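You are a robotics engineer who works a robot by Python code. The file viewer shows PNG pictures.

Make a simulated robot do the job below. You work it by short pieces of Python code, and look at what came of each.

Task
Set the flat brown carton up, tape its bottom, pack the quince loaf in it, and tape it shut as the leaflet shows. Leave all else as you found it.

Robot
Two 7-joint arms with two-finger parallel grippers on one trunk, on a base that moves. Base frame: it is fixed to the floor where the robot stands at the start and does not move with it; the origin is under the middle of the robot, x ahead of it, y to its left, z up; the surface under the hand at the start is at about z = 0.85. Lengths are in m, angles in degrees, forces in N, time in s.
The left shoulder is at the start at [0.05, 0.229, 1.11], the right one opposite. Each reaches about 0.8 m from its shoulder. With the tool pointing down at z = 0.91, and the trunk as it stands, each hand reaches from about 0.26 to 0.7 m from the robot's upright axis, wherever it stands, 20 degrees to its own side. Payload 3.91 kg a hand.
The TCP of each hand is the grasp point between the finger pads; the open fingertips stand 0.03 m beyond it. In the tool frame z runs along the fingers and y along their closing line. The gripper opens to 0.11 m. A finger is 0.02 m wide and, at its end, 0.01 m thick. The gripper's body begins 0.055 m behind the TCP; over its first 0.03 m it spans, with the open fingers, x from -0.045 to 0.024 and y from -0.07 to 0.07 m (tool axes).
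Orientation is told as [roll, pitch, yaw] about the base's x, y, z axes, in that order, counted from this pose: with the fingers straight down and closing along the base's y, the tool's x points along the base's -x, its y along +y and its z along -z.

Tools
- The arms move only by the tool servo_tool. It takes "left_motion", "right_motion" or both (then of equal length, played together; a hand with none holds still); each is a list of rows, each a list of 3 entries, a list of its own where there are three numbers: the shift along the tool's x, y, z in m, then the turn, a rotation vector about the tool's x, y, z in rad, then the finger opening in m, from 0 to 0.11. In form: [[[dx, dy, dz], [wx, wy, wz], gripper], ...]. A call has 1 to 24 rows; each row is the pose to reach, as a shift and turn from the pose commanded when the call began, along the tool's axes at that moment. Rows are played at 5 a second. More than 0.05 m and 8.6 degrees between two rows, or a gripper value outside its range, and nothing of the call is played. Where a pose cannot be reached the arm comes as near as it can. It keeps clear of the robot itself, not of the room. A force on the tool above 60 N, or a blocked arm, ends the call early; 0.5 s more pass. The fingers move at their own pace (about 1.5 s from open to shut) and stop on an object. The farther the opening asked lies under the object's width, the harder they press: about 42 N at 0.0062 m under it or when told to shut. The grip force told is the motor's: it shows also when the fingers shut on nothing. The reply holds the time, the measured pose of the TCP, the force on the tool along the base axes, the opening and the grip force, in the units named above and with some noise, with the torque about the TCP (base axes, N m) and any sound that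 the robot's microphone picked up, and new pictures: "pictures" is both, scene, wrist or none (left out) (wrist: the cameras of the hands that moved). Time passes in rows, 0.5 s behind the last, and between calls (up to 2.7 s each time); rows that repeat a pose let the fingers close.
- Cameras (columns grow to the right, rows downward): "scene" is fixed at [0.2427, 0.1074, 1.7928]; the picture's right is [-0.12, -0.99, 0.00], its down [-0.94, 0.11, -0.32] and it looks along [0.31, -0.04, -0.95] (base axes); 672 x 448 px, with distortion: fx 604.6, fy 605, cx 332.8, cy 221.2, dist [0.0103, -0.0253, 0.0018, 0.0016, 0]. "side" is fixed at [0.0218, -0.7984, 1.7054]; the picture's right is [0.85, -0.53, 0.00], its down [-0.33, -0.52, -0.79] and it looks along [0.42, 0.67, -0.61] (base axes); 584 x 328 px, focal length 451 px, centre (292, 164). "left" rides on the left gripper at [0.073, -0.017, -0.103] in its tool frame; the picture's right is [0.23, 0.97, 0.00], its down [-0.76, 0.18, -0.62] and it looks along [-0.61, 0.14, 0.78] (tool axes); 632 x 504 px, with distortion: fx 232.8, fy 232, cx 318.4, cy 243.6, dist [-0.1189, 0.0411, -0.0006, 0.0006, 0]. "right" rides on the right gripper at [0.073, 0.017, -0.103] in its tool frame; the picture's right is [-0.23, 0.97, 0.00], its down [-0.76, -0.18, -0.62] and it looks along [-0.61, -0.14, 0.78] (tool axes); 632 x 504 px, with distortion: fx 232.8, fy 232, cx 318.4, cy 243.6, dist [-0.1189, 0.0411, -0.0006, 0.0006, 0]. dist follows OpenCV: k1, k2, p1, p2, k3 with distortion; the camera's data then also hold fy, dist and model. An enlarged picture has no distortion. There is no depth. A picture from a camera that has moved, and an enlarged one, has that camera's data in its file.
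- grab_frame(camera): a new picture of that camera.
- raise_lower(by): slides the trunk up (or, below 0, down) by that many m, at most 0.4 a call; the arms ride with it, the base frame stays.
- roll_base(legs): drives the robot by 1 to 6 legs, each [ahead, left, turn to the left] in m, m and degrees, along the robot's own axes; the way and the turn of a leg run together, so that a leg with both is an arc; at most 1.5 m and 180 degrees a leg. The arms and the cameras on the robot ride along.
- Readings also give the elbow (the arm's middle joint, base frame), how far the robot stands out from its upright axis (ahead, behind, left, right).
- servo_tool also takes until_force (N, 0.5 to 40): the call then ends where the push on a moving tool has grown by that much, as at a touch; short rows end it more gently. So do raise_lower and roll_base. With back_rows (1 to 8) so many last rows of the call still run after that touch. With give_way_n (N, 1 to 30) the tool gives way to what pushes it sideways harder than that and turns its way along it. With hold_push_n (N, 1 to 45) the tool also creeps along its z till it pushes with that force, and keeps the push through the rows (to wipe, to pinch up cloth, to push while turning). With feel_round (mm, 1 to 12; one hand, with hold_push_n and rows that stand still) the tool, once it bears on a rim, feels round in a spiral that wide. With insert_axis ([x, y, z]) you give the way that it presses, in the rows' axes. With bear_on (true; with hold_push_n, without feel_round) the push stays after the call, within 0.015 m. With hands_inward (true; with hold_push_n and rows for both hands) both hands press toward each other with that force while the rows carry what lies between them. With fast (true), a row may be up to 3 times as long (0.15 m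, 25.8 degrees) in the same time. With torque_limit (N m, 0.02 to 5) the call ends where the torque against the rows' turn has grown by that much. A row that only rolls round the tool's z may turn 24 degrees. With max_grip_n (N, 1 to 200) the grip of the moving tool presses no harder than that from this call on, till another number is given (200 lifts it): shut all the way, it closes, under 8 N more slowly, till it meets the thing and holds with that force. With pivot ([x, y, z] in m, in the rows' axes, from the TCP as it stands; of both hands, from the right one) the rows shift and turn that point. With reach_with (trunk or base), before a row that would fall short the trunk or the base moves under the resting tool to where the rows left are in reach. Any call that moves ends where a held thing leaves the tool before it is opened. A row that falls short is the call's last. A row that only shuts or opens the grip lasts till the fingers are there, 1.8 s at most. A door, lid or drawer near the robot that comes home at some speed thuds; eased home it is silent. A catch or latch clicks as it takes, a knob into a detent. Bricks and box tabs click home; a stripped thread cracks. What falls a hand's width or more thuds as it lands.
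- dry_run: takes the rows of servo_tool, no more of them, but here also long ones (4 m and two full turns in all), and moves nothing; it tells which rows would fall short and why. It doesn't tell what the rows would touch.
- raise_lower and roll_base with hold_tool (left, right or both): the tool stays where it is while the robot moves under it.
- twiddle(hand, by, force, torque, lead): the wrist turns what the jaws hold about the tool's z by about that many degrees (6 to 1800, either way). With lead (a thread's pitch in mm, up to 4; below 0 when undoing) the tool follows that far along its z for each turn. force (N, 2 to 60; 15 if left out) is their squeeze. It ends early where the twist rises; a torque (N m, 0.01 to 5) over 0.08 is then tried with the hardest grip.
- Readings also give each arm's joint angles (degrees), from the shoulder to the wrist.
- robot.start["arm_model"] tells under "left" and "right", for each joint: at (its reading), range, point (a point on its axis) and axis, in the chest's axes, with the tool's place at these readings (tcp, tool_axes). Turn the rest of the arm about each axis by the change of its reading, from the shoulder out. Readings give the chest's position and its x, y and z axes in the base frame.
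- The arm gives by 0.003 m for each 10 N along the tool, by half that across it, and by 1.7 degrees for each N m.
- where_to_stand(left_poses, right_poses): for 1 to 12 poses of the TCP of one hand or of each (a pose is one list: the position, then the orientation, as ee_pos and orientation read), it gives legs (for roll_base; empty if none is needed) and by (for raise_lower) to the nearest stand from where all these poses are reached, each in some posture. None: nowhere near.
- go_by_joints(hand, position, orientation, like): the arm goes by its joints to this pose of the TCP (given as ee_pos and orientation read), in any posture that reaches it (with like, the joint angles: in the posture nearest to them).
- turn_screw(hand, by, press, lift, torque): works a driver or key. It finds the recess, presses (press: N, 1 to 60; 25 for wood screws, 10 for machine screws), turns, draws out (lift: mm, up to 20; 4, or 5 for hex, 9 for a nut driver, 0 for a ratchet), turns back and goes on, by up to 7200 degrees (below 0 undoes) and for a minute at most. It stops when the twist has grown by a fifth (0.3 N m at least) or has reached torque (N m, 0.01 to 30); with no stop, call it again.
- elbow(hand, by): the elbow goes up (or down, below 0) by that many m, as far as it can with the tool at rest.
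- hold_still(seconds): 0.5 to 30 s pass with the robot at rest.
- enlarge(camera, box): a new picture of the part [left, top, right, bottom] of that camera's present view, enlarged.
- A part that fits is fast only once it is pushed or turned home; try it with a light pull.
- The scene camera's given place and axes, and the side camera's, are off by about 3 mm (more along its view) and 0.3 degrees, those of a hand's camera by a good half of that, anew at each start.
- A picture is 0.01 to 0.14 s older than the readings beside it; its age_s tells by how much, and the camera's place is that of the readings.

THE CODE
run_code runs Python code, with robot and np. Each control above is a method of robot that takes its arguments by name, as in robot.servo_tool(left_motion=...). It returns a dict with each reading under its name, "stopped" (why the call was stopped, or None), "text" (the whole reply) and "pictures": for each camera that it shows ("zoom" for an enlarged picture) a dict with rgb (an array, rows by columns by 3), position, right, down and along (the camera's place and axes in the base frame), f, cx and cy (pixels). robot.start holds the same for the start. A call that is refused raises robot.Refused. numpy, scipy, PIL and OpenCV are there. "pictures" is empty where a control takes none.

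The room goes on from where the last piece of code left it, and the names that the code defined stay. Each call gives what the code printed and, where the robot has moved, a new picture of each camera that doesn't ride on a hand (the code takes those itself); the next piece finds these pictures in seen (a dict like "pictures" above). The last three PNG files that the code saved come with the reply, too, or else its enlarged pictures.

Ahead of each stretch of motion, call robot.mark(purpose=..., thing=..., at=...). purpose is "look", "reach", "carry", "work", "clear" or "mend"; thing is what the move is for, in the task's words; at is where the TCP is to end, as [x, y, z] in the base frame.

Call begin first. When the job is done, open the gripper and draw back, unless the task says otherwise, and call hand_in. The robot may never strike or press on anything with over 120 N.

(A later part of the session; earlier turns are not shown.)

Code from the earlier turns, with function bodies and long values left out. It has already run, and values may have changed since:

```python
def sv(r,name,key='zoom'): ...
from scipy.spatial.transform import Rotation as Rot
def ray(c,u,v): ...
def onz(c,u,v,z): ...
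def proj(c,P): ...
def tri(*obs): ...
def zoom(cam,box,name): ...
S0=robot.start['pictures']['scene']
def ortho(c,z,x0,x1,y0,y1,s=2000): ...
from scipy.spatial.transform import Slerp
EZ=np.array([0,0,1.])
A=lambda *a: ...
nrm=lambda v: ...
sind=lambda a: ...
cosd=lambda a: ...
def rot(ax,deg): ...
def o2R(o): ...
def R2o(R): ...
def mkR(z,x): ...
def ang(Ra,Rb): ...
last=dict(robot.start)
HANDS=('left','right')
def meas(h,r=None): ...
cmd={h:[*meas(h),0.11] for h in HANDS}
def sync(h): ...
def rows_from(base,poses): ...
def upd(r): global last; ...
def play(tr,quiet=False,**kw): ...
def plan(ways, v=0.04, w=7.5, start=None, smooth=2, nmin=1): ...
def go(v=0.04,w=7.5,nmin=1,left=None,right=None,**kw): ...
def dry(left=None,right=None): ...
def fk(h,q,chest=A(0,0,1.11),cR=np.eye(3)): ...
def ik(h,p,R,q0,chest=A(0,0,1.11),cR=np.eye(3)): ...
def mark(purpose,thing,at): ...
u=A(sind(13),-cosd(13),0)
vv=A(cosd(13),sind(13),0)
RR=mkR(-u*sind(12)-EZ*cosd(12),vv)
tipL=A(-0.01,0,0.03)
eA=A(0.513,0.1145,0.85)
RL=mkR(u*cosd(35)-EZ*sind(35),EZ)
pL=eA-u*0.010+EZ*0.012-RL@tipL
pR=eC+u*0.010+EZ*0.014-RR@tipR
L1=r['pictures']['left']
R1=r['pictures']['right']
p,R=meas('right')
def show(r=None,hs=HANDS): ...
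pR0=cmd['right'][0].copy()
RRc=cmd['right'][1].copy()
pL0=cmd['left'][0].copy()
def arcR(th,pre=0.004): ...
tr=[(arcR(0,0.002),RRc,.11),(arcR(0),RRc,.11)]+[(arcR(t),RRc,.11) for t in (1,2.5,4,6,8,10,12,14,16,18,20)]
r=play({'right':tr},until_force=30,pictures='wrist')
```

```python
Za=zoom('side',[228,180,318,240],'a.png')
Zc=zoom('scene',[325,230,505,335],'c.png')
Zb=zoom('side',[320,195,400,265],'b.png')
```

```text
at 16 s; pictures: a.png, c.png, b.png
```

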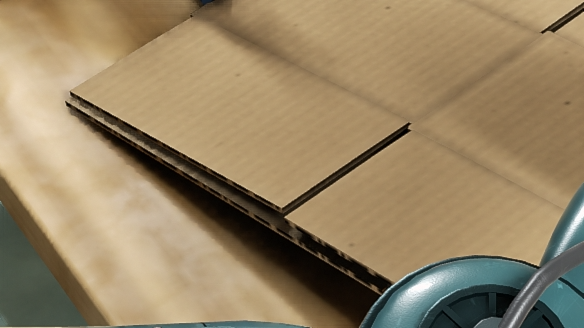

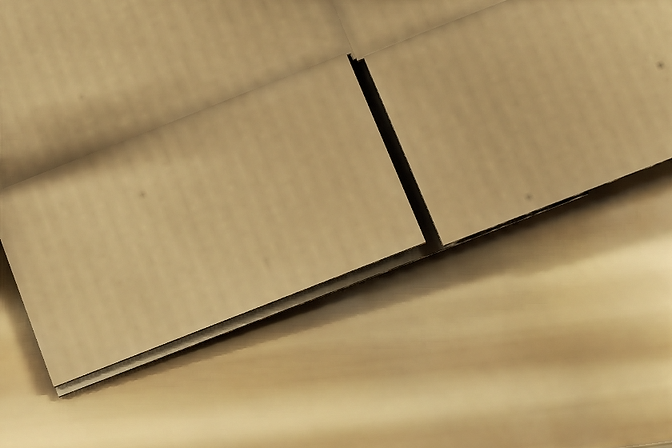

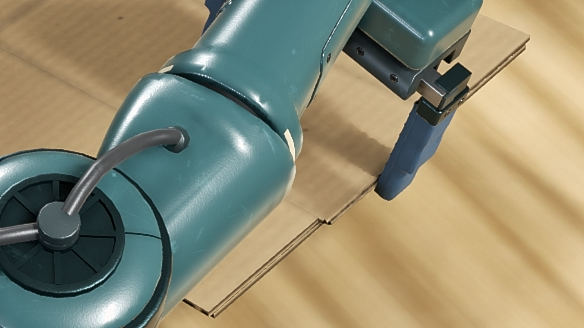

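```python
mark('work','flat brown carton',arcR(36))
tr=[(arcR(t),RRc,.11) for t in np.arange(21.5,36.1,1.45)]
r=play({'right':tr},until_force=20,pictures='wrist'); show(hs=['left'])
sv(r,'b.png','right'); Za=zoom('side',[220,140,420,290],'a.png')
```

```text
right p [ 0.5883 -0.2164  0.9943] o [  -9.5    0.  -167.7] F [  6.8 -22.3   5.2] T [-1.05 -0.18  0.11] w 0.1099 g 0.7 q [ 90.  30. -75.  59. -88. 100.  18.] err [  2.4 -11.5   1.3]
t 18.7 stopped None chest [-0.0002, -0.0006, 1.1113] {}
left p [0.5072 0.142  0.8775] o [  0.   54.4 102.6] F [-5.2 18.3  3.6] T [ 0.31  0.07 -0.27] w 0.0508 g 0.1 q [ 67.  54. -81.  94. -59.  44. -61.] err [-2.   6.7  0.5]
t 18.7 stopped None chest [-0.0002, -0.0006, 1.1113] {}
at 19 s; pictures: scene, side, b.png, a.png
```

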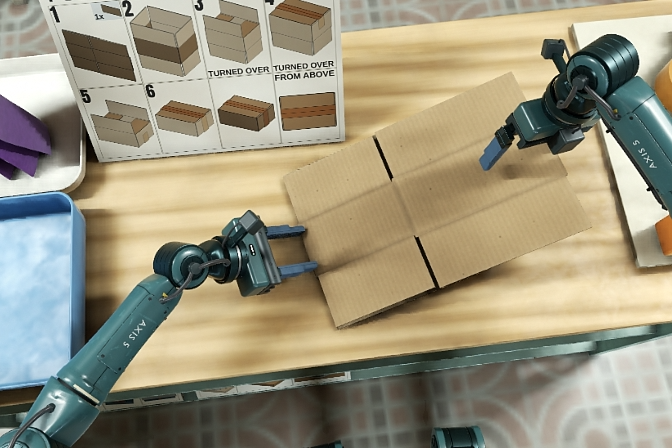

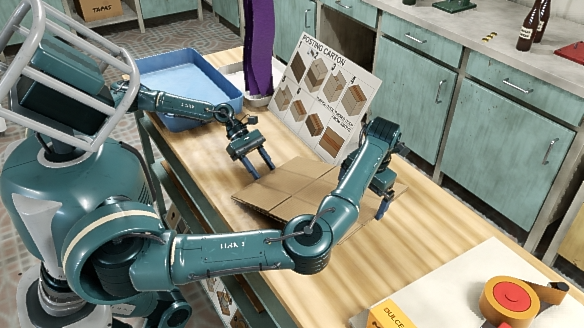

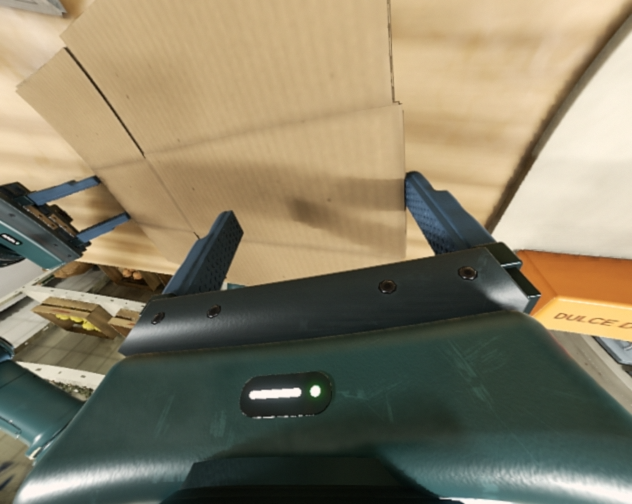

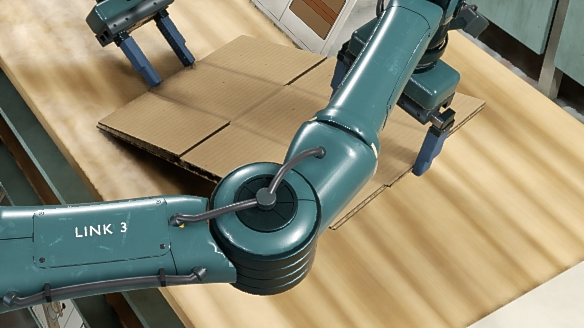

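```python
print(cmd['right'][0],arcR(36))
Za=zoom('side',[228,175,318,235],'a.png')
Zb=zoom('side',[320,180,400,250],'b.png')
Zd=zoom('left',[220,150,440,290],'c.png')
```

```text
[ 0.5859 -0.2049  0.993 ] [ 0.5859 -0.2049  0.993 ]
at 19 s; pictures: a.png, b.png, c.png
```

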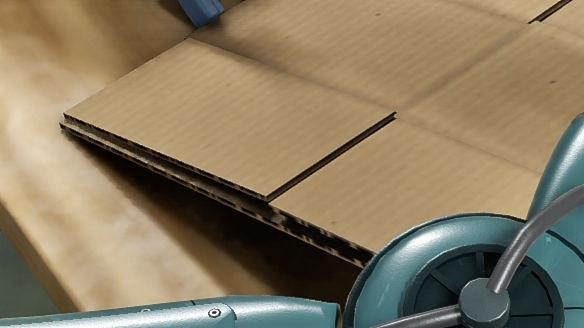

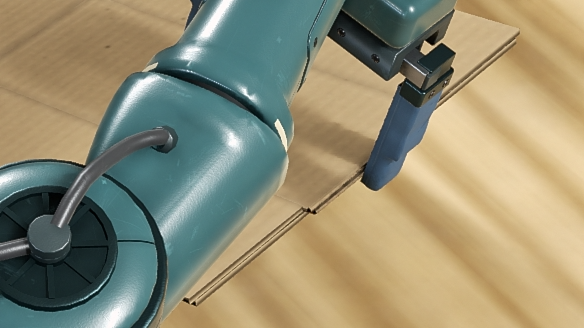

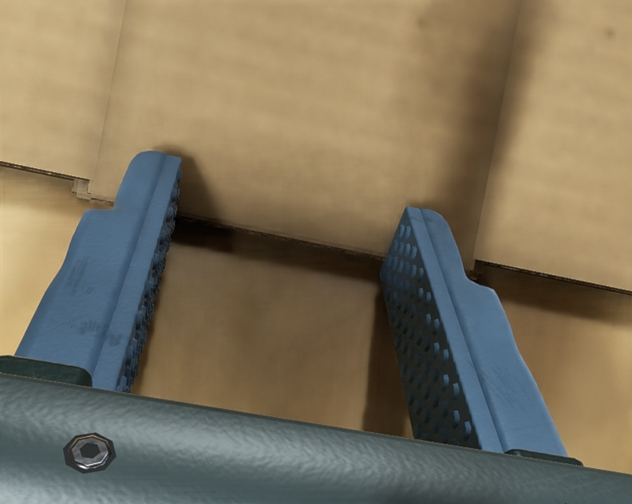

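```python
def flatR(h,pre): return pR0-u*(pre+0.41-np.sqrt(0.41**2-h*h))+EZ*h
mark('mend','flat brown carton',flatR(0,0))
tr=[(flatR(h,p),RRc,.11) for h,p in ((0.094,0.018),(0.082,0.012),(0.066,0.008),(0.05,0.007),(0.034,0.006),(0.02,0.006),(0.01,0.005),(0.004,0.004),(0.001,0.002),(0.001,-0.004))]
r=play({'right':tr})
RP=mkR(-u*sind(22)-EZ*cosd(22),vv)
pin=eA+u*0.19-vv*0.02
mark('reach','flat brown carton',pin+EZ*0.06)
r=go(left=[(pL0-u*0.008+EZ*0.012,RL,0.05),(pL0+A(-0.01,0,0.05),RL,0.045),(pL0+A(-0.06,0.01,0.09),mkR(u*cosd(65)-EZ*sind(65),u),0.04)],
     right=[(cmd['right'][0]+u*0.003+EZ*0.02,RRc,0.11),(cmd['right'][0]-u*0.06+EZ*0.035,RP,0.06),(pin+EZ*0.035-RP[:,2]*0.03,RP,0.0)],v=0.03)
print('wheel',onz(S0,455,428,0.2),onz(S0,455,428,0.1))
```

```text
right p [ 0.5943 -0.2439  0.8948] o [ -12.     0.  -167.1] F [ 0.1  0.  -1. ] T [-0.01  0.03  0.02] w 0.1098 g 0.0 q [ 80.  32. -77.  56. -89.  90.  10.] err [-0.7  0.4  0.7]
t 20.9 stopped None chest [0.0002, -0.0002, 1.1113] {}
left p [0.4489 0.1455 0.9653] o [  0.2  25.1 103.1] F [ 0.4 -1.2  0. ] T [ 0.    0.02 -0.01] w 0.0411 g 0.1 q [ 92.  53. -88. 110. -78.  70. -21.] err [-0.3  0.2 -1.7]
right p [ 0.5372 -0.0844  0.9143] o [ -22.1   -0.1 -166.8] F [-0.3  0.7 -0.3] T [ 0.   -0.01 -0.03] w 0.0 g 32.1 q [ 78.  27. -74.  74. -85.  86.  32.] err [-1.6  1.7  1.5]
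t 22.8 stopped None chest [0.0004, -0.0002, 1.1112] {}
wheel [ 0.1956 -0.1926  0.2   ] [ 0.1926 -0.2114  0.1   ]
at 23 s; pictures: scene, side
```

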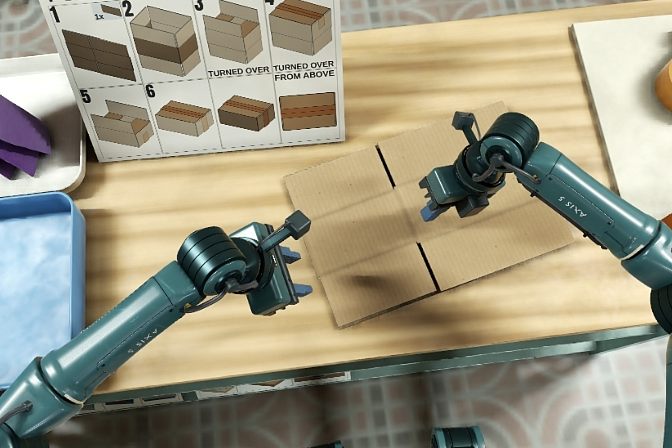

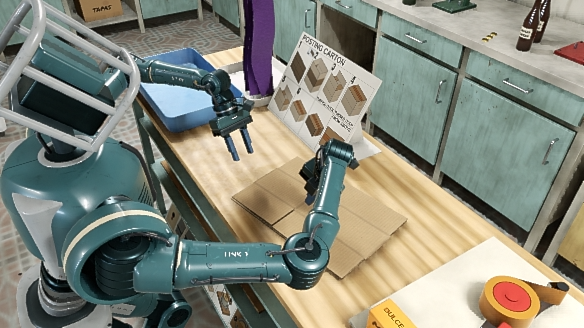

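```python
r=robot.grab_frame(camera='left'); L1=r['pictures']['left']
Zd=zoom('left',[200,0,520,255],'a.png')
Za=zoom('side',[228,185,318,245],'b.png')
Zc=zoom('scene',[325,260,455,335],'c.png')
E=eA+u*0.10-vv*0.135
def scoop(phi,tip,g):
    R=mkR(vv*cosd(phi)-EZ*sind(phi),u); s=-np.sign(R[2,1])
    return (tip-R@A(0,s*g/2,0.03),R,g)
dry([scoop(62,E+EZ*0.005,.04),scoop(35,E+vv*0.04+EZ*0.035,.04)])
for ch in (A(0,0,1.11),A(0,-0.17,1.11),A(0,-0.17,1.22)):
  q=np.array(last['left_joint angles'])
  for p,R,g in [scoop(62,E+EZ*0.005,.04),scoop(35,E+vv*0.04+EZ*0.035,.0)]:
    q,e=ik('left',p,R,q,ch);print(ch,q.round(0),round(e,2),fk('left',q,ch)[2][3],fk('left',q,ch)[2][5])
```

```text
every row is in reach
[0.   0.   1.11] [  94.    9. -103.  111. -116.   90.   27.] 0.0 [0.3589 0.2578 1.1261] [ 0.3205 -0.0326  1.0586]
[0.   0.   1.11] [  99.   -1. -116.  115. -134.  100.   44.] 0.0 [0.3574 0.2067 1.1489] [ 0.2673 -0.0449  1.0111]
[ 0.   -0.17  1.11] [  89.   45. -101.  131. -125.   87.   13.] 0.0 [0.2846 0.2625 1.1036] [ 0.3205 -0.0326  1.0586]
[ 0.   -0.17  1.11] [  90.   39. -114.  137. -158.   99.   27.] 0.0 [0.3025 0.2398 1.1012] [ 0.2673 -0.0449  1.0111]
[ 0.   -0.17  1.22] [  73.   42. -106.  123. -144.   81.   15.] 0.0 [0.2813 0.2525 1.1455] [ 0.3205 -0.0326  1.0586]
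[ 0.   -0.17  1.22] [  91.   23. -140.  125. -164.   90.   52.] 0.01 [0.3411 0.1672 1.2111] [ 0.2673 -0.0449  1.0111]
at 23 s; pictures: scene, side, a.png, b.png, c.png
```

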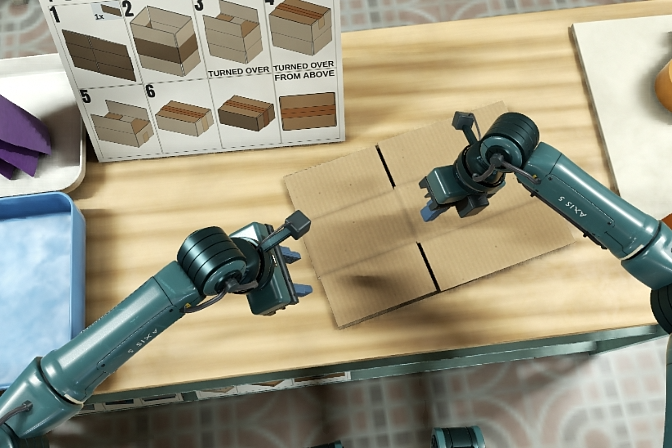

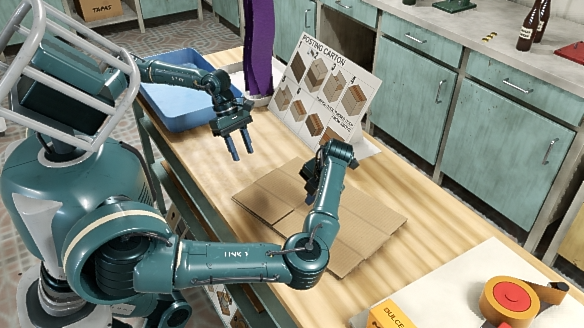

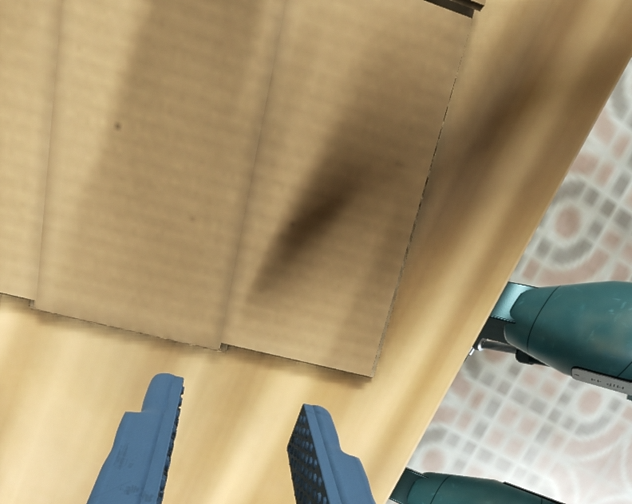

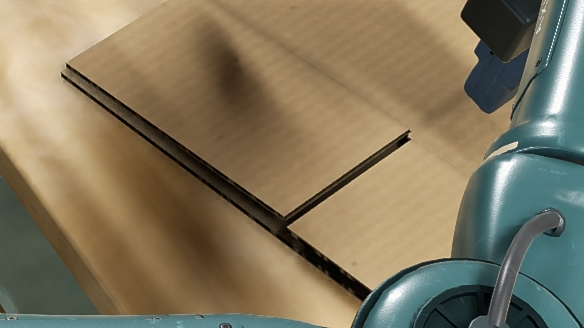

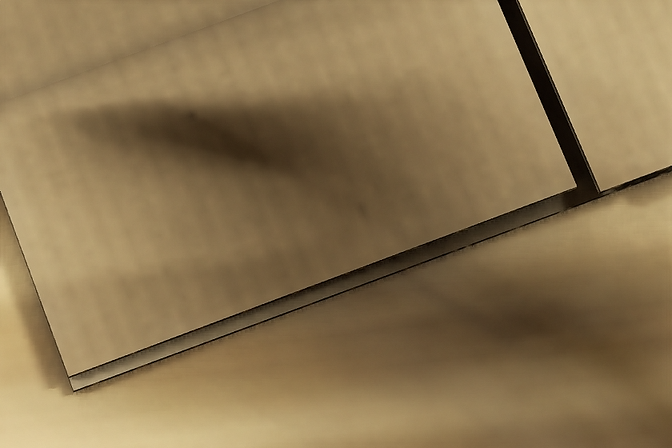

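```python
for n,a,c,d in [('T1 left',(66,65),(69,376),(371,377)),('B1 left',(61,73),(73,390),(377,377)),('T1 slot',(284,217),(576,187),(473,17)),('T2 slot',(287,227),(599,191),(479,12)),('slot root',(409,130),None,None)]:
    if c: print(n,tri((Za,*a),(Zc,*c)),tri((Za,*a),(Zd,*d)),'leftcam on z',onz(Zd,*d,0.857),onz(Zd,*d,0.861))
Zb=zoom('side',[255,205,290,228],'b.png')
```

```text
T1 left (array([0.3793, 0.0825, 0.8597]), [0.0012, 0.0012]) (array([0.3794, 0.0866, 0.8561]), [0.0003, 0.0003]) leftcam on z [0.3795 0.0869 0.857 ] [0.3811 0.0876 0.861 ]
B1 left (array([0.3756, 0.0818, 0.8565]), [0.0011, 0.0011]) (array([0.3754, 0.0847, 0.8539]), [0.0003, 0.0003]) leftcam on z [0.3764 0.0854 0.857 ] [0.378  0.0862 0.861 ]
T1 slot (array([ 0.4162, -0.0756,  0.8663]), [0.0012, 0.0012]) (array([ 0.4172, -0.0725,  0.8627]), [0.0005, 0.0005]) leftcam on z [ 0.4164 -0.0778  0.857 ] [ 0.4173 -0.0743  0.861 ]
T2 slot (array([ 0.4141, -0.0822,  0.8665]), [0.0012, 0.0012]) (array([ 0.4156, -0.0773,  0.8609]), [0.0002, 0.0002]) leftcam on z [ 0.4148 -0.0808  0.857 ] [ 0.4158 -0.0772  0.861 ]
at 23 s; pictures: b.png
```

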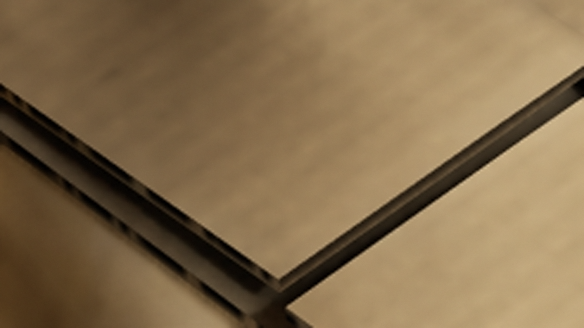

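```python
T2c=A(0.4156,-0.0773,0.85)
def scoop(phi,tip,g):
    R=mkR(vv*cosd(phi)-EZ*sind(phi),-u); s=-np.sign(R[2,1])
    return (tip-R@A(0,s*g/2,0.03),R,g)
E=T2c+u*0.055
RLp=mkR(u*cosd(60)-EZ*sind(60),u)
pin=T2c-u*0.05+vv*0.125
wr=[(A(0.50,-0.11,0.935),Slerp([0,1],Rot.from_matrix([cmd['right'][1],scoop(55,E,0)[1]]))(0.4).as_matrix(),0.02),scoop(55,E-vv*0.012+EZ*0.035,0.05),scoop(55,E-vv*0.012+EZ*0.012,0.05)]
wl=[(A(0.47,0.09,0.945),RLp,0.04),(pin+EZ*0.035-RLp@tipL,RLp,0.04),(pin+EZ*0.022-RLp@tipL,RLp,0.04)]
dry(wl+[wl[-1]],wr+[scoop(28,E+u*0.06+vv*0.05+EZ*0.03,0)])
mark('reach','flat brown carton',wr[-1][0])
r=go(left=wl,right=wr,v=0.025,pictures='wrist'); R1=r['pictures']['right']; sv(r,'a.png','right')
Zr=zoom('right',[200,130,440,300],'b.png')
```

```text
right hand would fall short: row 4 (row 4: joint 5 at its end (1 is at the shoulder); short by 0.019 m and 8.0 degrees; another posture of the arm reaches the last pose; with reach_with the robot looks for a place from which the rows are in reach)
left p [0.5235 0.0048 0.9034] o [  0.4  30.2 103.5] F [ 0.6  0.5 -0.4] T [0.02 0.   0.03] w 0.0411 g 0.0 q [ 86.  26. -92.  86. -83.  57. -20.] err [-1.2 -0.9  0.4]
right p [ 0.4171 -0.1338  0.903 ] o [ 34.8   0.6 -76.6] F [-0.8 -0.1  0.7] T [ 0.    0.01 -0.03] w 0.0498 g 0.0 q [  81.   50.  -92.  134. -134.   76.  -15.] err [-2.4 -0.9  2.1]
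t 26.3 stopped None chest [0.0001, 0.0004, 1.1117] {}
at 26 s; pictures: scene, side, a.png, b.png
```

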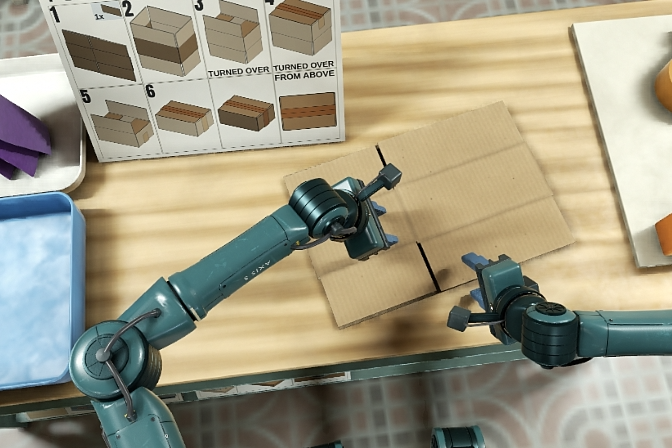

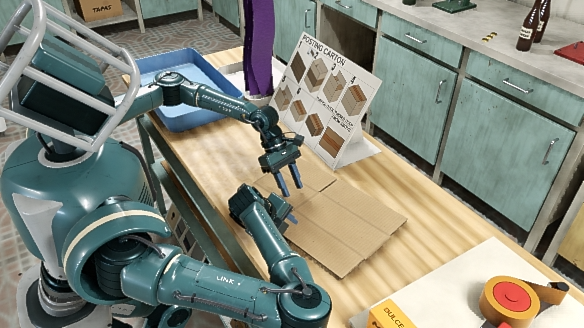

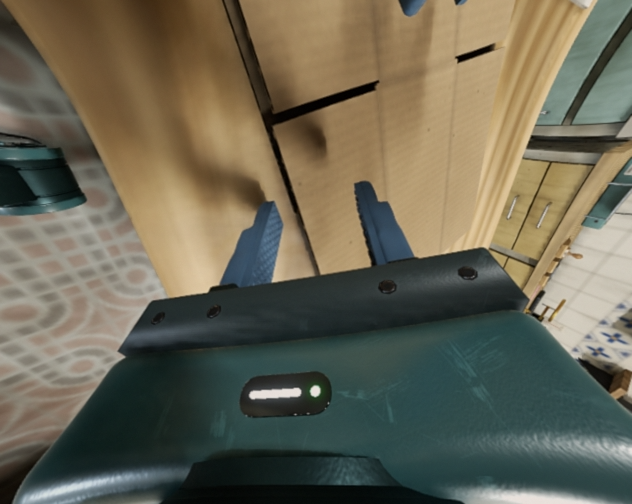

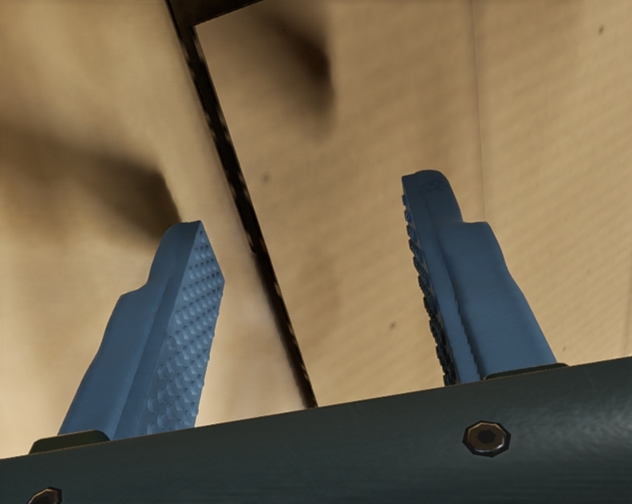

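```python
for uv,z in (((196,27),.8625),((317,405),.8625),((168,0),.85),((305,407),.85)):
    q=onz(Zr,*uv,z); print(q,'s',(q-T2c)@u,'v',(q-T2c)@vv)
p,R=meas('right'); s=-np.sign(R[2,1])
print([proj(Zr,p+R@A(x,s*0.025,0.03)) for x in (-.01,.01)], (p+R@A(0,s*.025,.03)-T2c)@np.c_[u,vv,EZ])
for ph,ds in ((35,.05),(35,.03),(30,.03),(38,.05)):
    print(ph,ds); dry(right=[scoop(55,E+EZ*0.006,0.05),scoop(ph,E+u*ds+vv*(0.085-0.03*cosd(ph))+EZ*(0.003+0.03*sind(ph)),0)])
```

```text
[ 0.4158 -0.0799  0.8625] s 0.002620165183480159 v -0.0003707180512048802
[ 0.4427 -0.1974  0.8625] s 0.12310771911403054 v -0.0005781721488861792
[ 0.4152 -0.0747  0.85  ] s -0.00267108640475814 v 0.00017806040142267463
[ 0.4453 -0.2074  0.85  ] s 0.13350023558305724 v -0.00028989743545467536
[array([232.2345, 289.4155]), array([207.6794, 226.1525])] [ 0.055  -0.0147  0.0141]
35 0.05
every row is in reach
35 0.03
every row is in reach
30 0.03
right hand would fall short: row 2 (row 2: joint 5 at its end (1 is at the shoulder); short by 0.011 m and 7.0 degrees; another posture of the arm reaches the last pose; with reach_with the robot looks for a place from which the rows are in reach)
38 0.05
every row is in reach
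at 26 s; pictures: scene, side
```

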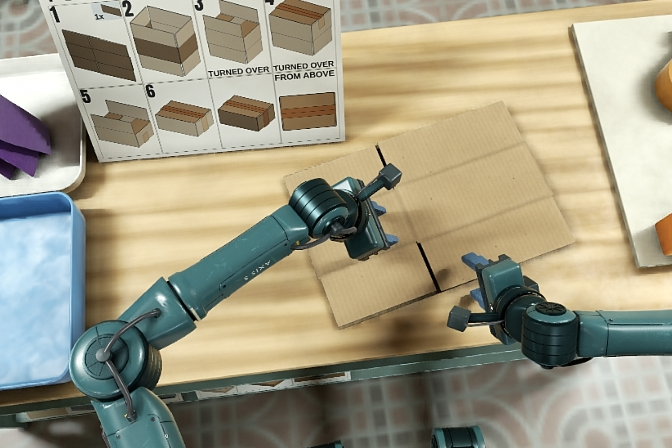

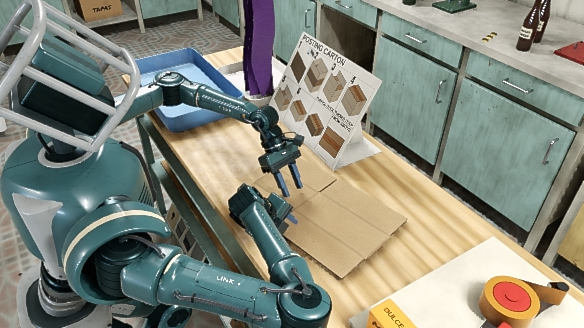

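```python
def tipnow():
    p,R=meas('right'); s=-np.sign(R[2,1]); return (p+R@A(0,s*last['right_width']/2,.03)-T2c)@np.c_[u,vv,EZ]
mark('reach','flat brown carton',scoop(55,E+vv*0.003+EZ*0.0063,0.05)[0])
r=go(right=[scoop(55,E-vv*0.005+EZ*0.002,0.05)],v=0.002,until_force=3); print(tipnow())
t=tipnow()
r=go(right=[(cmd['right'][0]+vv*(0.003-t[1])+EZ*0.0005,cmd['right'][1],0.05)],v=0.002,until_force=6); print(tipnow())
Zr=zoom('right',[220,150,360,270],'b.png')
```

```text
right p [ 0.4235 -0.1321  0.895 ] o [ 34.6   0.6 -76.7] F [-1.  -0.7 -0.1] T [ 0.02  0.03 -0.02] w 0.0498 g 0.0 q [  80.   50.  -92.  132. -135.   75.  -15.] err [0. 0. 0.]
t 28.2 stopped stopped in row 7 (right hand): the force on the tool changed by as much as was asked; the commanded pose now lies on the row's line, as far along as the tool got chest [0.0002, 0.0005, 1.1116] {}
[ 0.0548 -0.0081  0.0062]
right p [ 0.4356 -0.1299  0.8952] o [ 34.6   0.5 -76.7] F [-0.6 -0.2  0. ] T [-0.03  0.    0.  ] w 0.0498 g 0.3 q [  80.   49.  -92.  130. -134.   75.  -16.] err [ 1.3 -0.3 -0.3]
t 29.7 stopped None chest [0.0002, 0.0005, 1.1116] {}
[0.0554 0.0042 0.0064]
at 30 s; pictures: scene, side, b.png
```

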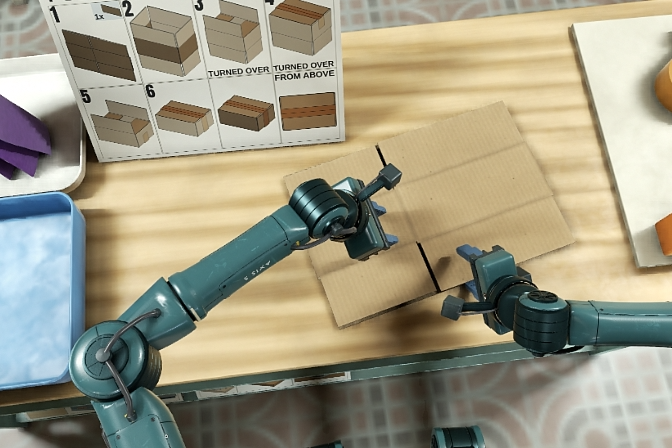

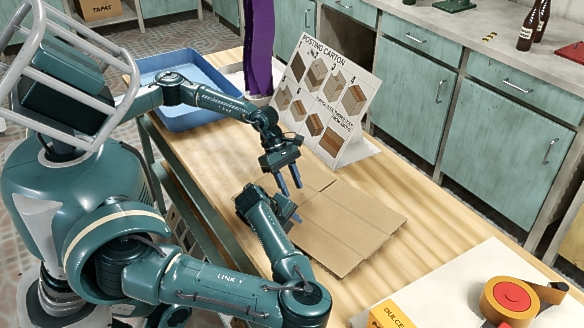

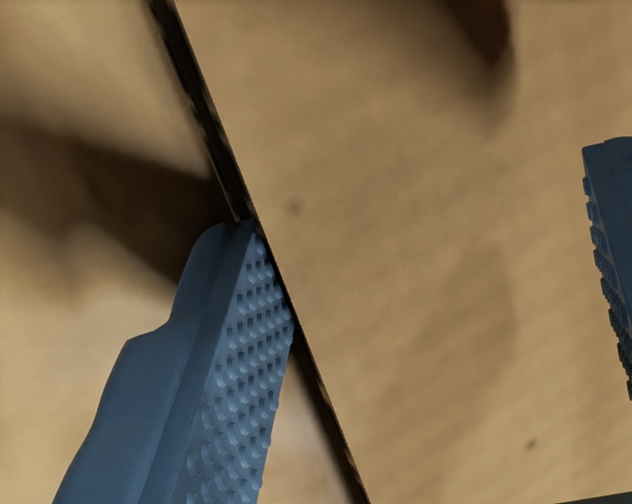

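```python
for uv,z in (((175,0),.8625),((371,503),.8625),((146,0),.85),((355,503),.85)):
    q=onz(Zr,*uv,z); print('s',(q-T2c)@u,'v',(q-T2c)@vv)
mark('work','flat brown carton',pin+EZ*0.006-RLp@tipL)
r=go(left=[(pin+EZ*0.002-RLp@tipL,RLp,0.04)],v=0.0025,until_force=4); p,R=meas('left'); print(p+R@tipL); show(hs=['right']); print(tipnow())
Zr=zoom('right',[220,150,360,270],'b.png')
```

```text
s 0.009227092847154728 v 0.0010936032084456241
s 0.10127333058347149 v 0.0013360477028721454
s 0.01040867659012372 v 0.0009933338548944193
s 0.11052316739543012 v 0.0020002141727129986
left p [0.5252 0.0045 0.8918] o [  0.2  30.2 103.4] F [0.  0.7 1.1] T [0. 0. 0.] w 0.0411 g 0.0 q [ 85.  26. -93.  86. -84.  56. -20.] err [0. 0. 0.]
t 31.5 stopped stopped in row 7 (left hand): the force on the tool changed by as much as was asked; the commanded pose now lies on the row's line, as far along as the tool got chest [0.0001, 0.0005, 1.1116] {}
[ 0.5266 -0.0018  0.8608]
right p [ 0.4354 -0.1298  0.8951] o [ 34.5   0.5 -76.6] F [ 0.2 -0.8 -0.2] T [ 0.    0.   -0.03] w 0.0498 g 0.0 q [  80.   49.  -92.  130. -134.   75.  -16.] err [ 1.1 -0.2 -0.4]
t 31.5 stopped stopped in row 7 (left hand): the force on the tool changed by as much as was asked; the commanded pose now lies on the row's line, as far along as the tool got chest [0.0001, 0.0005, 1.1116] {}
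[0.0553 0.004  0.0063]
at 32 s; pictures: scene, side, b.png
```

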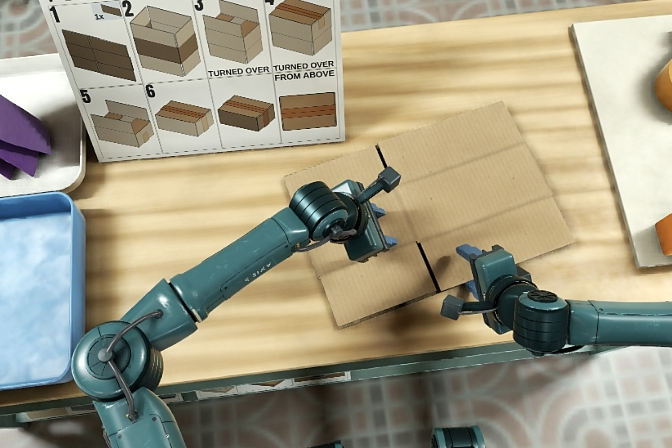

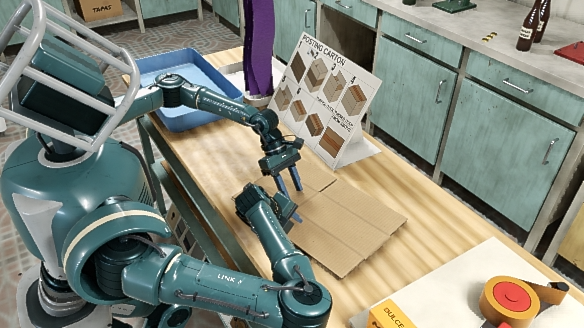

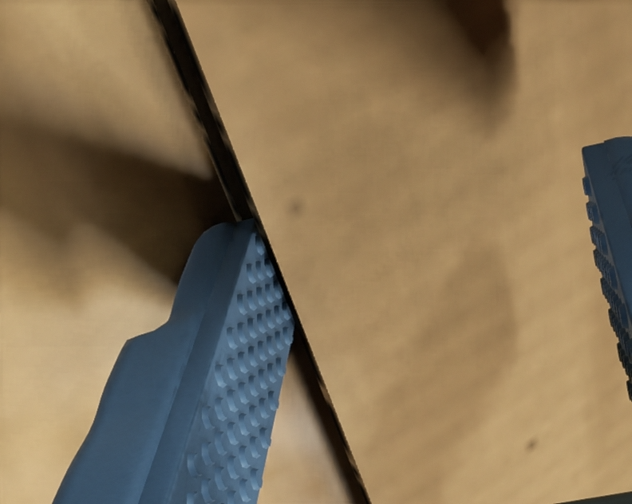

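```python
def flaptip(al,ph,e,ds=0,g=0.05):
    edge=E+u*ds+vv*(0.0863-0.085*cosd(al))+EZ*(0.0095+0.085*sind(al))
    return scoop(ph,edge+e*(vv*cosd(ph)-EZ*sind(ph)),g)
mark('work','flat brown carton',flaptip(24,42,0.011)[0])
pl=(cmd['left'][0]-EZ*0.0028,RLp,0.04)
trr=[tuple(cmd['right'])]*2+[flaptip(*x) for x in ((1,55,.005),(3,54.5,.005),(6,53,.0055),(9,51.5,.006),(12,50,.0065),(16,47.5,.0075),(20,45,.009),(24,42,.011))]
r=play({'left':[pl]*len(trr),'right':trr},pictures='wrist'); sv(r,'a.png','right'); print(tipnow())
```

```text
left p [0.5266 0.0049 0.8935] o [ -0.2  30.1 102.8] F [4.  2.8 5.6] T [-0.01  0.03  0.03] w 0.0405 g 0.0 q [ 85.  26. -92.  85. -84.  56. -21.] err [1.4 0.4 4.5]
right p [ 0.4376 -0.1316  0.9231] o [ 47.3  -0.3 -77.1] F [-4.6 -4.2 -3. ] T [-0.17  0.13 -0.01] w 0.0508 g 3.1 q [  79.   51.  -92.  136. -149.   76.  -11.] err [-1.3 -3.2 -2.3]
t 34.0 stopped None chest [-0.0001, 0.0003, 1.1117] {}
[0.0581 0.014  0.0341]
at 34 s; pictures: scene, side, a.png
```

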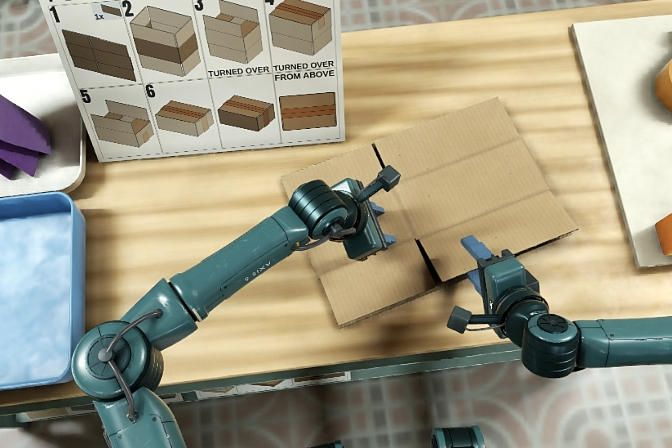

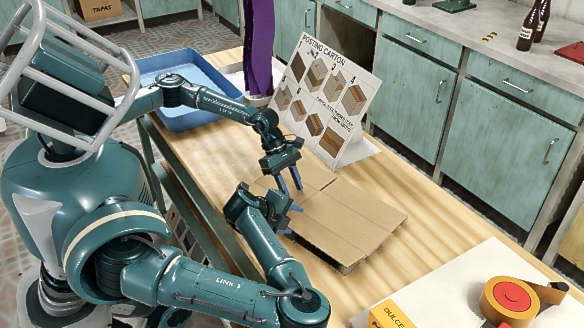

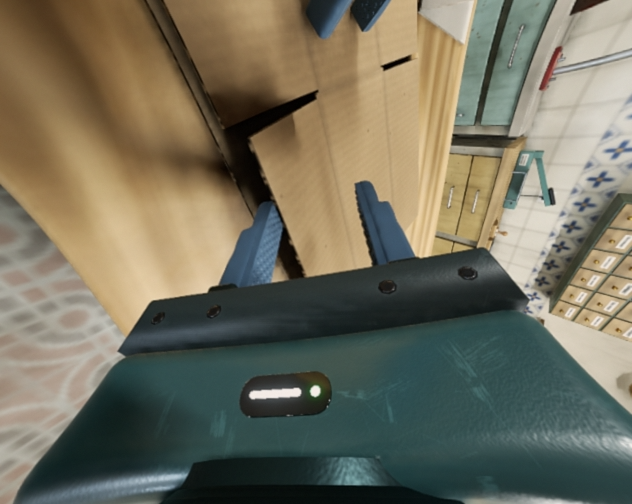

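```python
Zr=zoom('right',[200,80,400,280],'a.png'); Zc=zoom('scene',[325,160,595,340],'c.png'); Za=zoom('side',[270,190,410,280],'b.png')
```

```text
at 34 s; pictures: a.png, c.png, b.png
```

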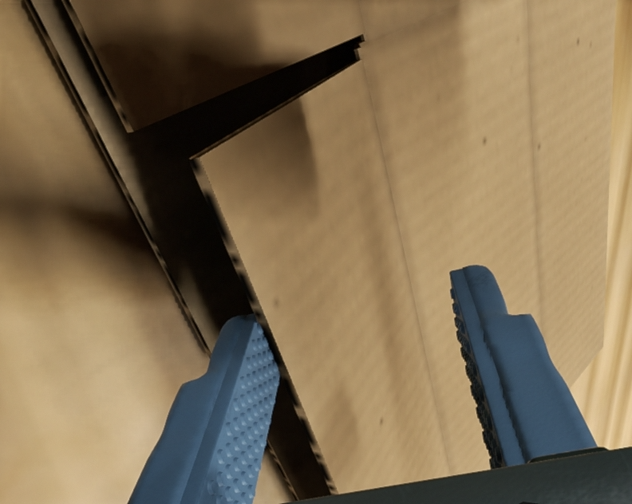

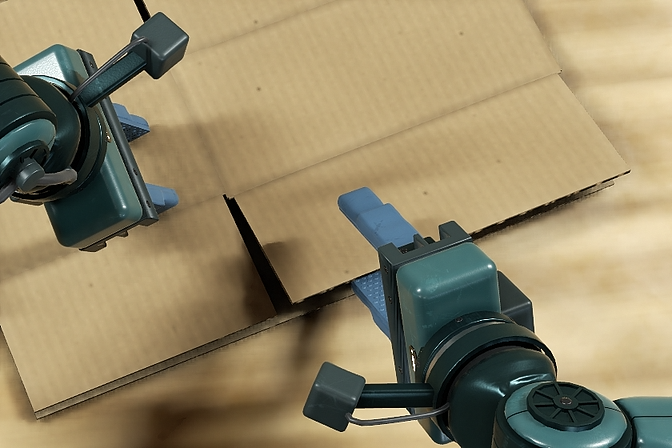

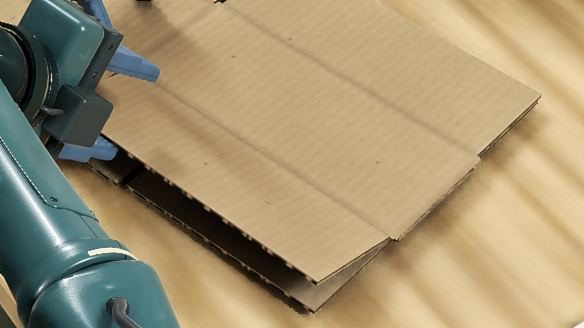

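```python
print('T2 corner',tri((Zr,199,156),(Zc,292,304)),'root',tri((Zr,360,57),(Zc,234,199)),'T2 right',tri((Za,316,282),(Zc,629,171)),'B2 right',tri((Za,314,311),(Zc,613,184)),'hinge right',tri((Za,388,236),(Zc,557,73)))
a=onz(Zc,38,418,.856);b=onz(Zc,613,184,.862);print(np.degrees(np.arctan2((b-a)[0],-(b-a)[1])))
mark('work','flat brown carton',flaptip(33,36,0.007)[0])
pl0=cmd['left'][0].copy()
trr=[flaptip(*x) for x in ((24,42,.010),(24,42,.0095),(24.5,41,.009),(26,40,.009),(28,38.5,.009),(30.5,37,.009),(33,36,.009))]
trl=[(pl0-EZ*0.005*min(1,(i+1)/3),RLp,0.04) for i in range(len(trr))]
r=play({'left':trl,'right':trr},pictures='wrist'); print(tipnow())
Zr=zoom('right',[200,80,400,280],'a.png'); Zc=zoom('scene',[325,160,595,340],'c.png'); Za=zoom('side',[270,190,410,280],'b.png')
```

```text
T2 corner (array([ 0.4225, -0.0795,  0.8968]), [0.0011, 0.0011]) root (array([ 0.5001, -0.0604,  0.8685]), [0.0015, 0.0015]) T2 right (array([ 0.4805, -0.3054,  0.8932]), [0.0016, 0.0016]) B2 right (array([ 0.4808, -0.306 ,  0.8651]), [0.0014, 0.0014]) hinge right (array([ 0.5581, -0.2858,  0.8693]), [0.0022, 0.0022])
15.013103134845055
left p [0.5266 0.0063 0.893 ] o [ -0.4  30.5 102.9] F [ 2.8  2.6 11.6] T [-0.02  0.01 -0.04] w 0.0405 g 0.1 q [ 85.  26. -92.  85. -84.  56. -21.] err [1.4 1.8 9. ]
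right p [ 0.4393 -0.1282  0.9365] o [ 53.6  -0.3 -76.8] F [-3.5 -3.6 -2.9] T [-0.14  0.16  0.  ] w 0.0509 g 2.9 q [  78.   52.  -92.  138. -157.   76.   -9.] err [-1.1 -0.2 -1.9]
t 35.8 stopped None chest [-0.0011, -0.0, 1.1109] {}
[0.0551 0.0207 0.0482]
at 36 s; pictures: scene, side, a.png, c.png, b.png
```

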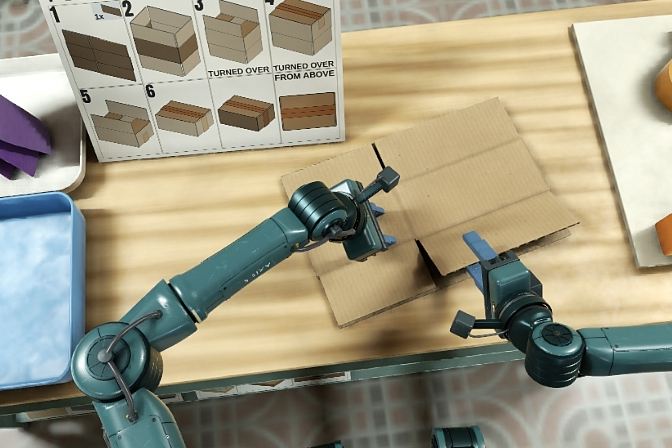

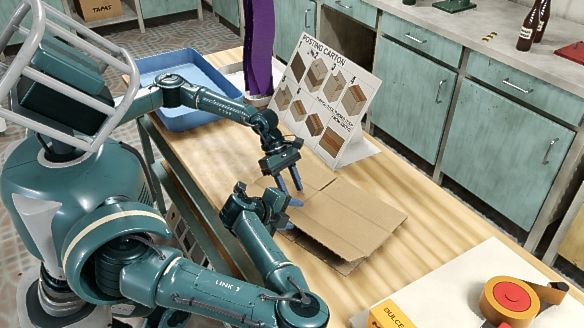

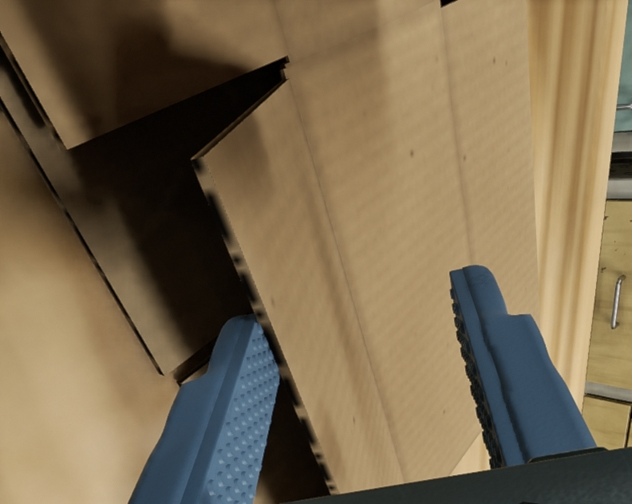

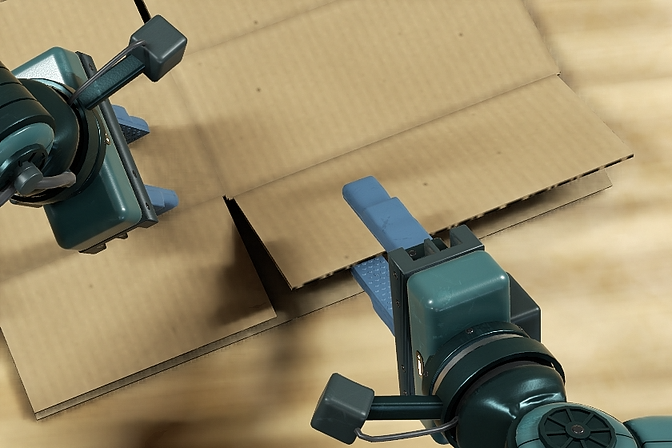

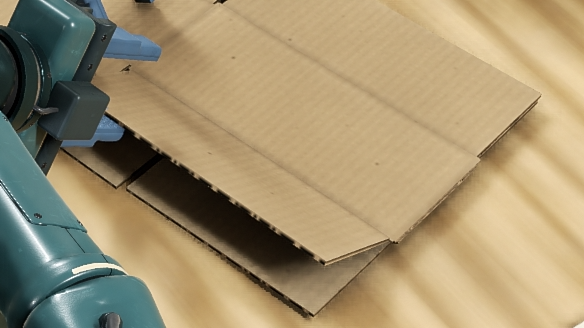

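```python
p0,Rr,_=cmd['right']; zt=Rr[:,2]; nt=vv*sind(36)+EZ*cosd(36)
mark('reach','flat brown carton',p0-nt*0.016+zt*0.006)
r=go(right=[(p0-nt*0.008,Rr,0.05),(p0-nt*0.016+zt*0.006,Rr,0.05)],v=0.004); print(tipnow())
Zr=zoom('right',[200,80,400,280],'a.png'); Zc=zoom('scene',[325,160,595,340],'c.png'); Za=zoom('side',[270,190,410,280],'b.png')
```

```text
right p [ 0.4341 -0.1279  0.9213] o [ 53.8  -0.1 -76.9] F [-1.9 -0.2 -0.4] T [-0.07  0.07  0.03] w 0.0504 g 1.2 q [  75.   52.  -93.  138. -161.   75.   -7.] err [-1.8  1.2 -0.6]
t 37.3 stopped None chest [-0.0011, 0.0002, 1.1109] {}
[0.0535 0.016  0.0332]
at 37 s; pictures: scene, side, a.png, c.png, b.png
```

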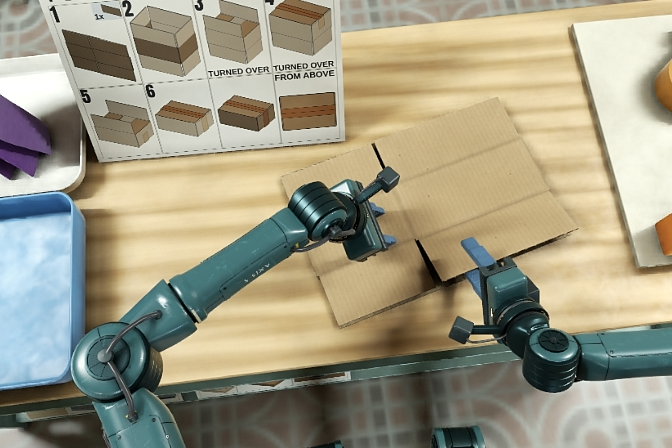

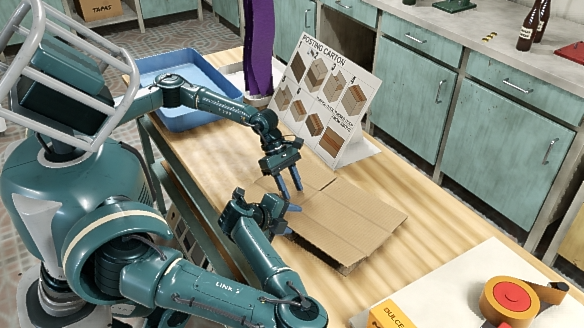

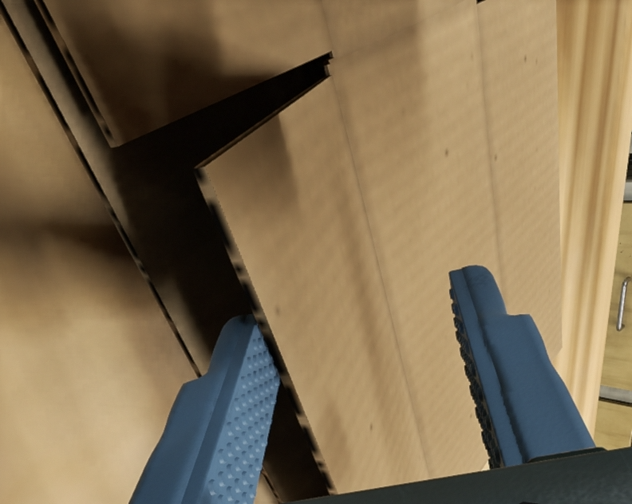

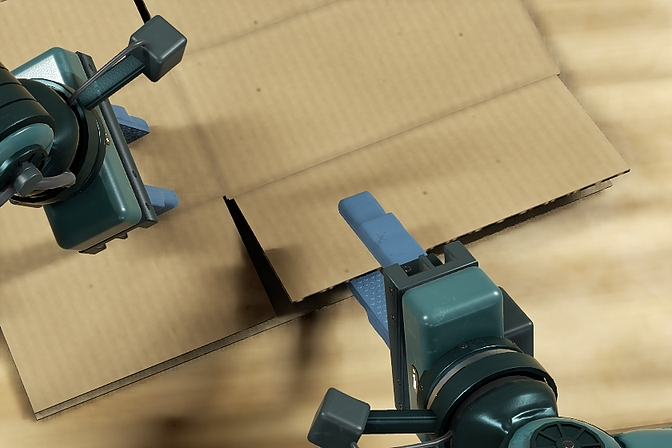

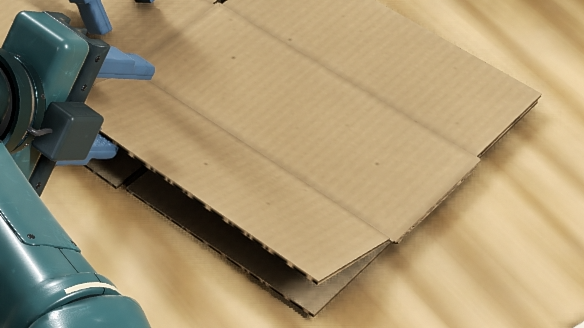

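```python
u=A(sind(15),-cosd(15),0); vv=A(cosd(15),sind(15),0)
H0=A(0.4995,-0.0585,0.85)   # slot root at D, on the table
def gripT2(th,s=0.14,ph=36,r=0.065):
    R=mkR(vv*cosd(ph)-EZ*sind(ph),-u)
    return (H0+u*(s-0.17*(1-cosd(th)))+EZ*(0.0045+0.17*sind(th))-R[:,2]*r,R,0.0)
dl=rot(EZ,-35)@vv; RLb=mkR(dl*cosd(32)-EZ*sind(32),EZ)
pinB=H0+u*0.03-vv*0.072+EZ*0.003
b45=A(sind(45),-cosd(45),0); n45=A(cosd(45),sind(45),0); C0=A(0.52,-0.17,0.85)
for ch in (A(0,0,1.11),A(0,-0.12,1.11),A(0,-0.17,1.11),A(0,-0.17,1.23)):
    print('chest',ch)
    q=np.array(last['right_joint angles'])
    for p,R,g in [gripT2(2),gripT2(50),gripT2(105),(C0+n45*0.085+EZ*0.255,mkR(-EZ,-b45),0)]:
        q,e=ik('right',p,R,q,ch);print('  R',q.round(0),round(e,2),fk('right',q,ch)[2][3],fk('right',q,ch)[2][5])
    q,e=ik('left',pinB-RLb@tipL,RLb,np.array(last['left_joint angles']),ch);print('  L',q.round(0),round(e,2),fk('left',q,ch)[2][3],fk('left',q,ch)[2][5])
```

```text
chest [0.   0.   1.11]
  R [  74.   66.  -93.  128. -158.   51.  -18.] 0.0 [ 0.1901 -0.5032  1.0683] [ 0.3364 -0.2471  1.0103]
  R [  91.   57.  -85.  134. -136.   71.  -20.] 0.0 [ 0.2376 -0.4766  1.1139] [ 0.3207 -0.1885  1.1346]
  R [  98.   24.  -85.  128. -133.   91.   -2.] 0.0 [ 0.3385 -0.3352  1.1548] [ 0.2811 -0.0405  1.1685]
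  R [103.  11. -74.  48. -93. 112. -97.] 0.01 [ 0.3495 -0.2671  1.1832] [ 0.58   -0.1099  1.295 ]
  L [  82.    4. -109.  112. -164.   84.  103.] 0.01 [0.3564 0.2314 1.0588] [ 0.2673 -0.0442  0.9781]
chest [ 0.   -0.12  1.11]
  R [  75.   42.  -95.  124. -161.   70.   -8.] 0.0 [ 0.2853 -0.5412  1.0452] [ 0.3364 -0.2471  1.0103]
  R [  90.   30.  -85.  125. -140.   85.   -9.] 0.0 [ 0.3278 -0.4882  1.1117] [ 0.3207 -0.1885  1.1346]
  R [  97.    0.  -85.  108. -136.   95.   -0.] 0.0 [ 0.3575 -0.3306  1.1506] [ 0.2811 -0.0405  1.1685]
  R [ 106.  -17.  -65.   15. -106.  110. -103.] 0.07 [ 0.3284 -0.243   1.1984] [ 0.5799 -0.1099  1.295 ]
  L [ 120.   -4. -147.  129. -164.   68.  152.] 0.9 [0.326  0.0739 1.2482] [ 0.2672 -0.0452  0.9785]
chest [ 0.   -0.17  1.11]
  R [  76.   32.  -95.  120. -161.   75.   -5.] 0.0 [ 0.3153 -0.5453  1.0411] [ 0.3364 -0.2471  1.0103]
  R [  90.   20.  -85.  119. -141.   88.   -7.] 0.0 [ 0.348  -0.487   1.1116] [ 0.3207 -0.1885  1.1346]
  R [  97.   -9.  -85.   98. -137.   94.   -1.] 0.0 [ 0.3509 -0.3322  1.149 ] [ 0.2811 -0.0405  1.1685]
  R [ 109.  -23.  -86.    9.  -84.  104. -102.] 14.93 [ 0.3117 -0.2595  1.2025] [ 0.5625 -0.1196  1.2915]
  L [ 119.    7. -147.  134. -164.   68.  143.] 17.59 [0.329  0.0839 1.2444] [ 0.2677 -0.0633  0.9895]
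chest [ 0.   -0.17  1.23]
  R [ 100.    2. -147.  107. -164.   60.   49.] 9.32 [ 0.3582 -0.3989  1.2691] [ 0.3383 -0.2374  1.0163]
  R [ 115.    2. -133.  116. -147.   61.   39.] 0.0 [ 0.3364 -0.3971  1.3505] [ 0.3208 -0.1886  1.1346]
  R [ 109.  -16. -115.   98. -131.   72.   26.] 0.01 [ 0.3301 -0.2969  1.3176] [ 0.2811 -0.0405  1.1686]
  R [ 96. -18. -84.  21. -92.  97. -96.] 0.04 [ 0.3365 -0.2828  1.2609] [ 0.58   -0.1099  1.295 ]
  L [ -21.  -23.   -3.  117. -164.   46.  -44.] 14.29 [-0.033  -0.0632  0.9567] [ 0.2656 -0.0299  0.9674]
at 37 s; pictures: none, as the robot has not moved
```

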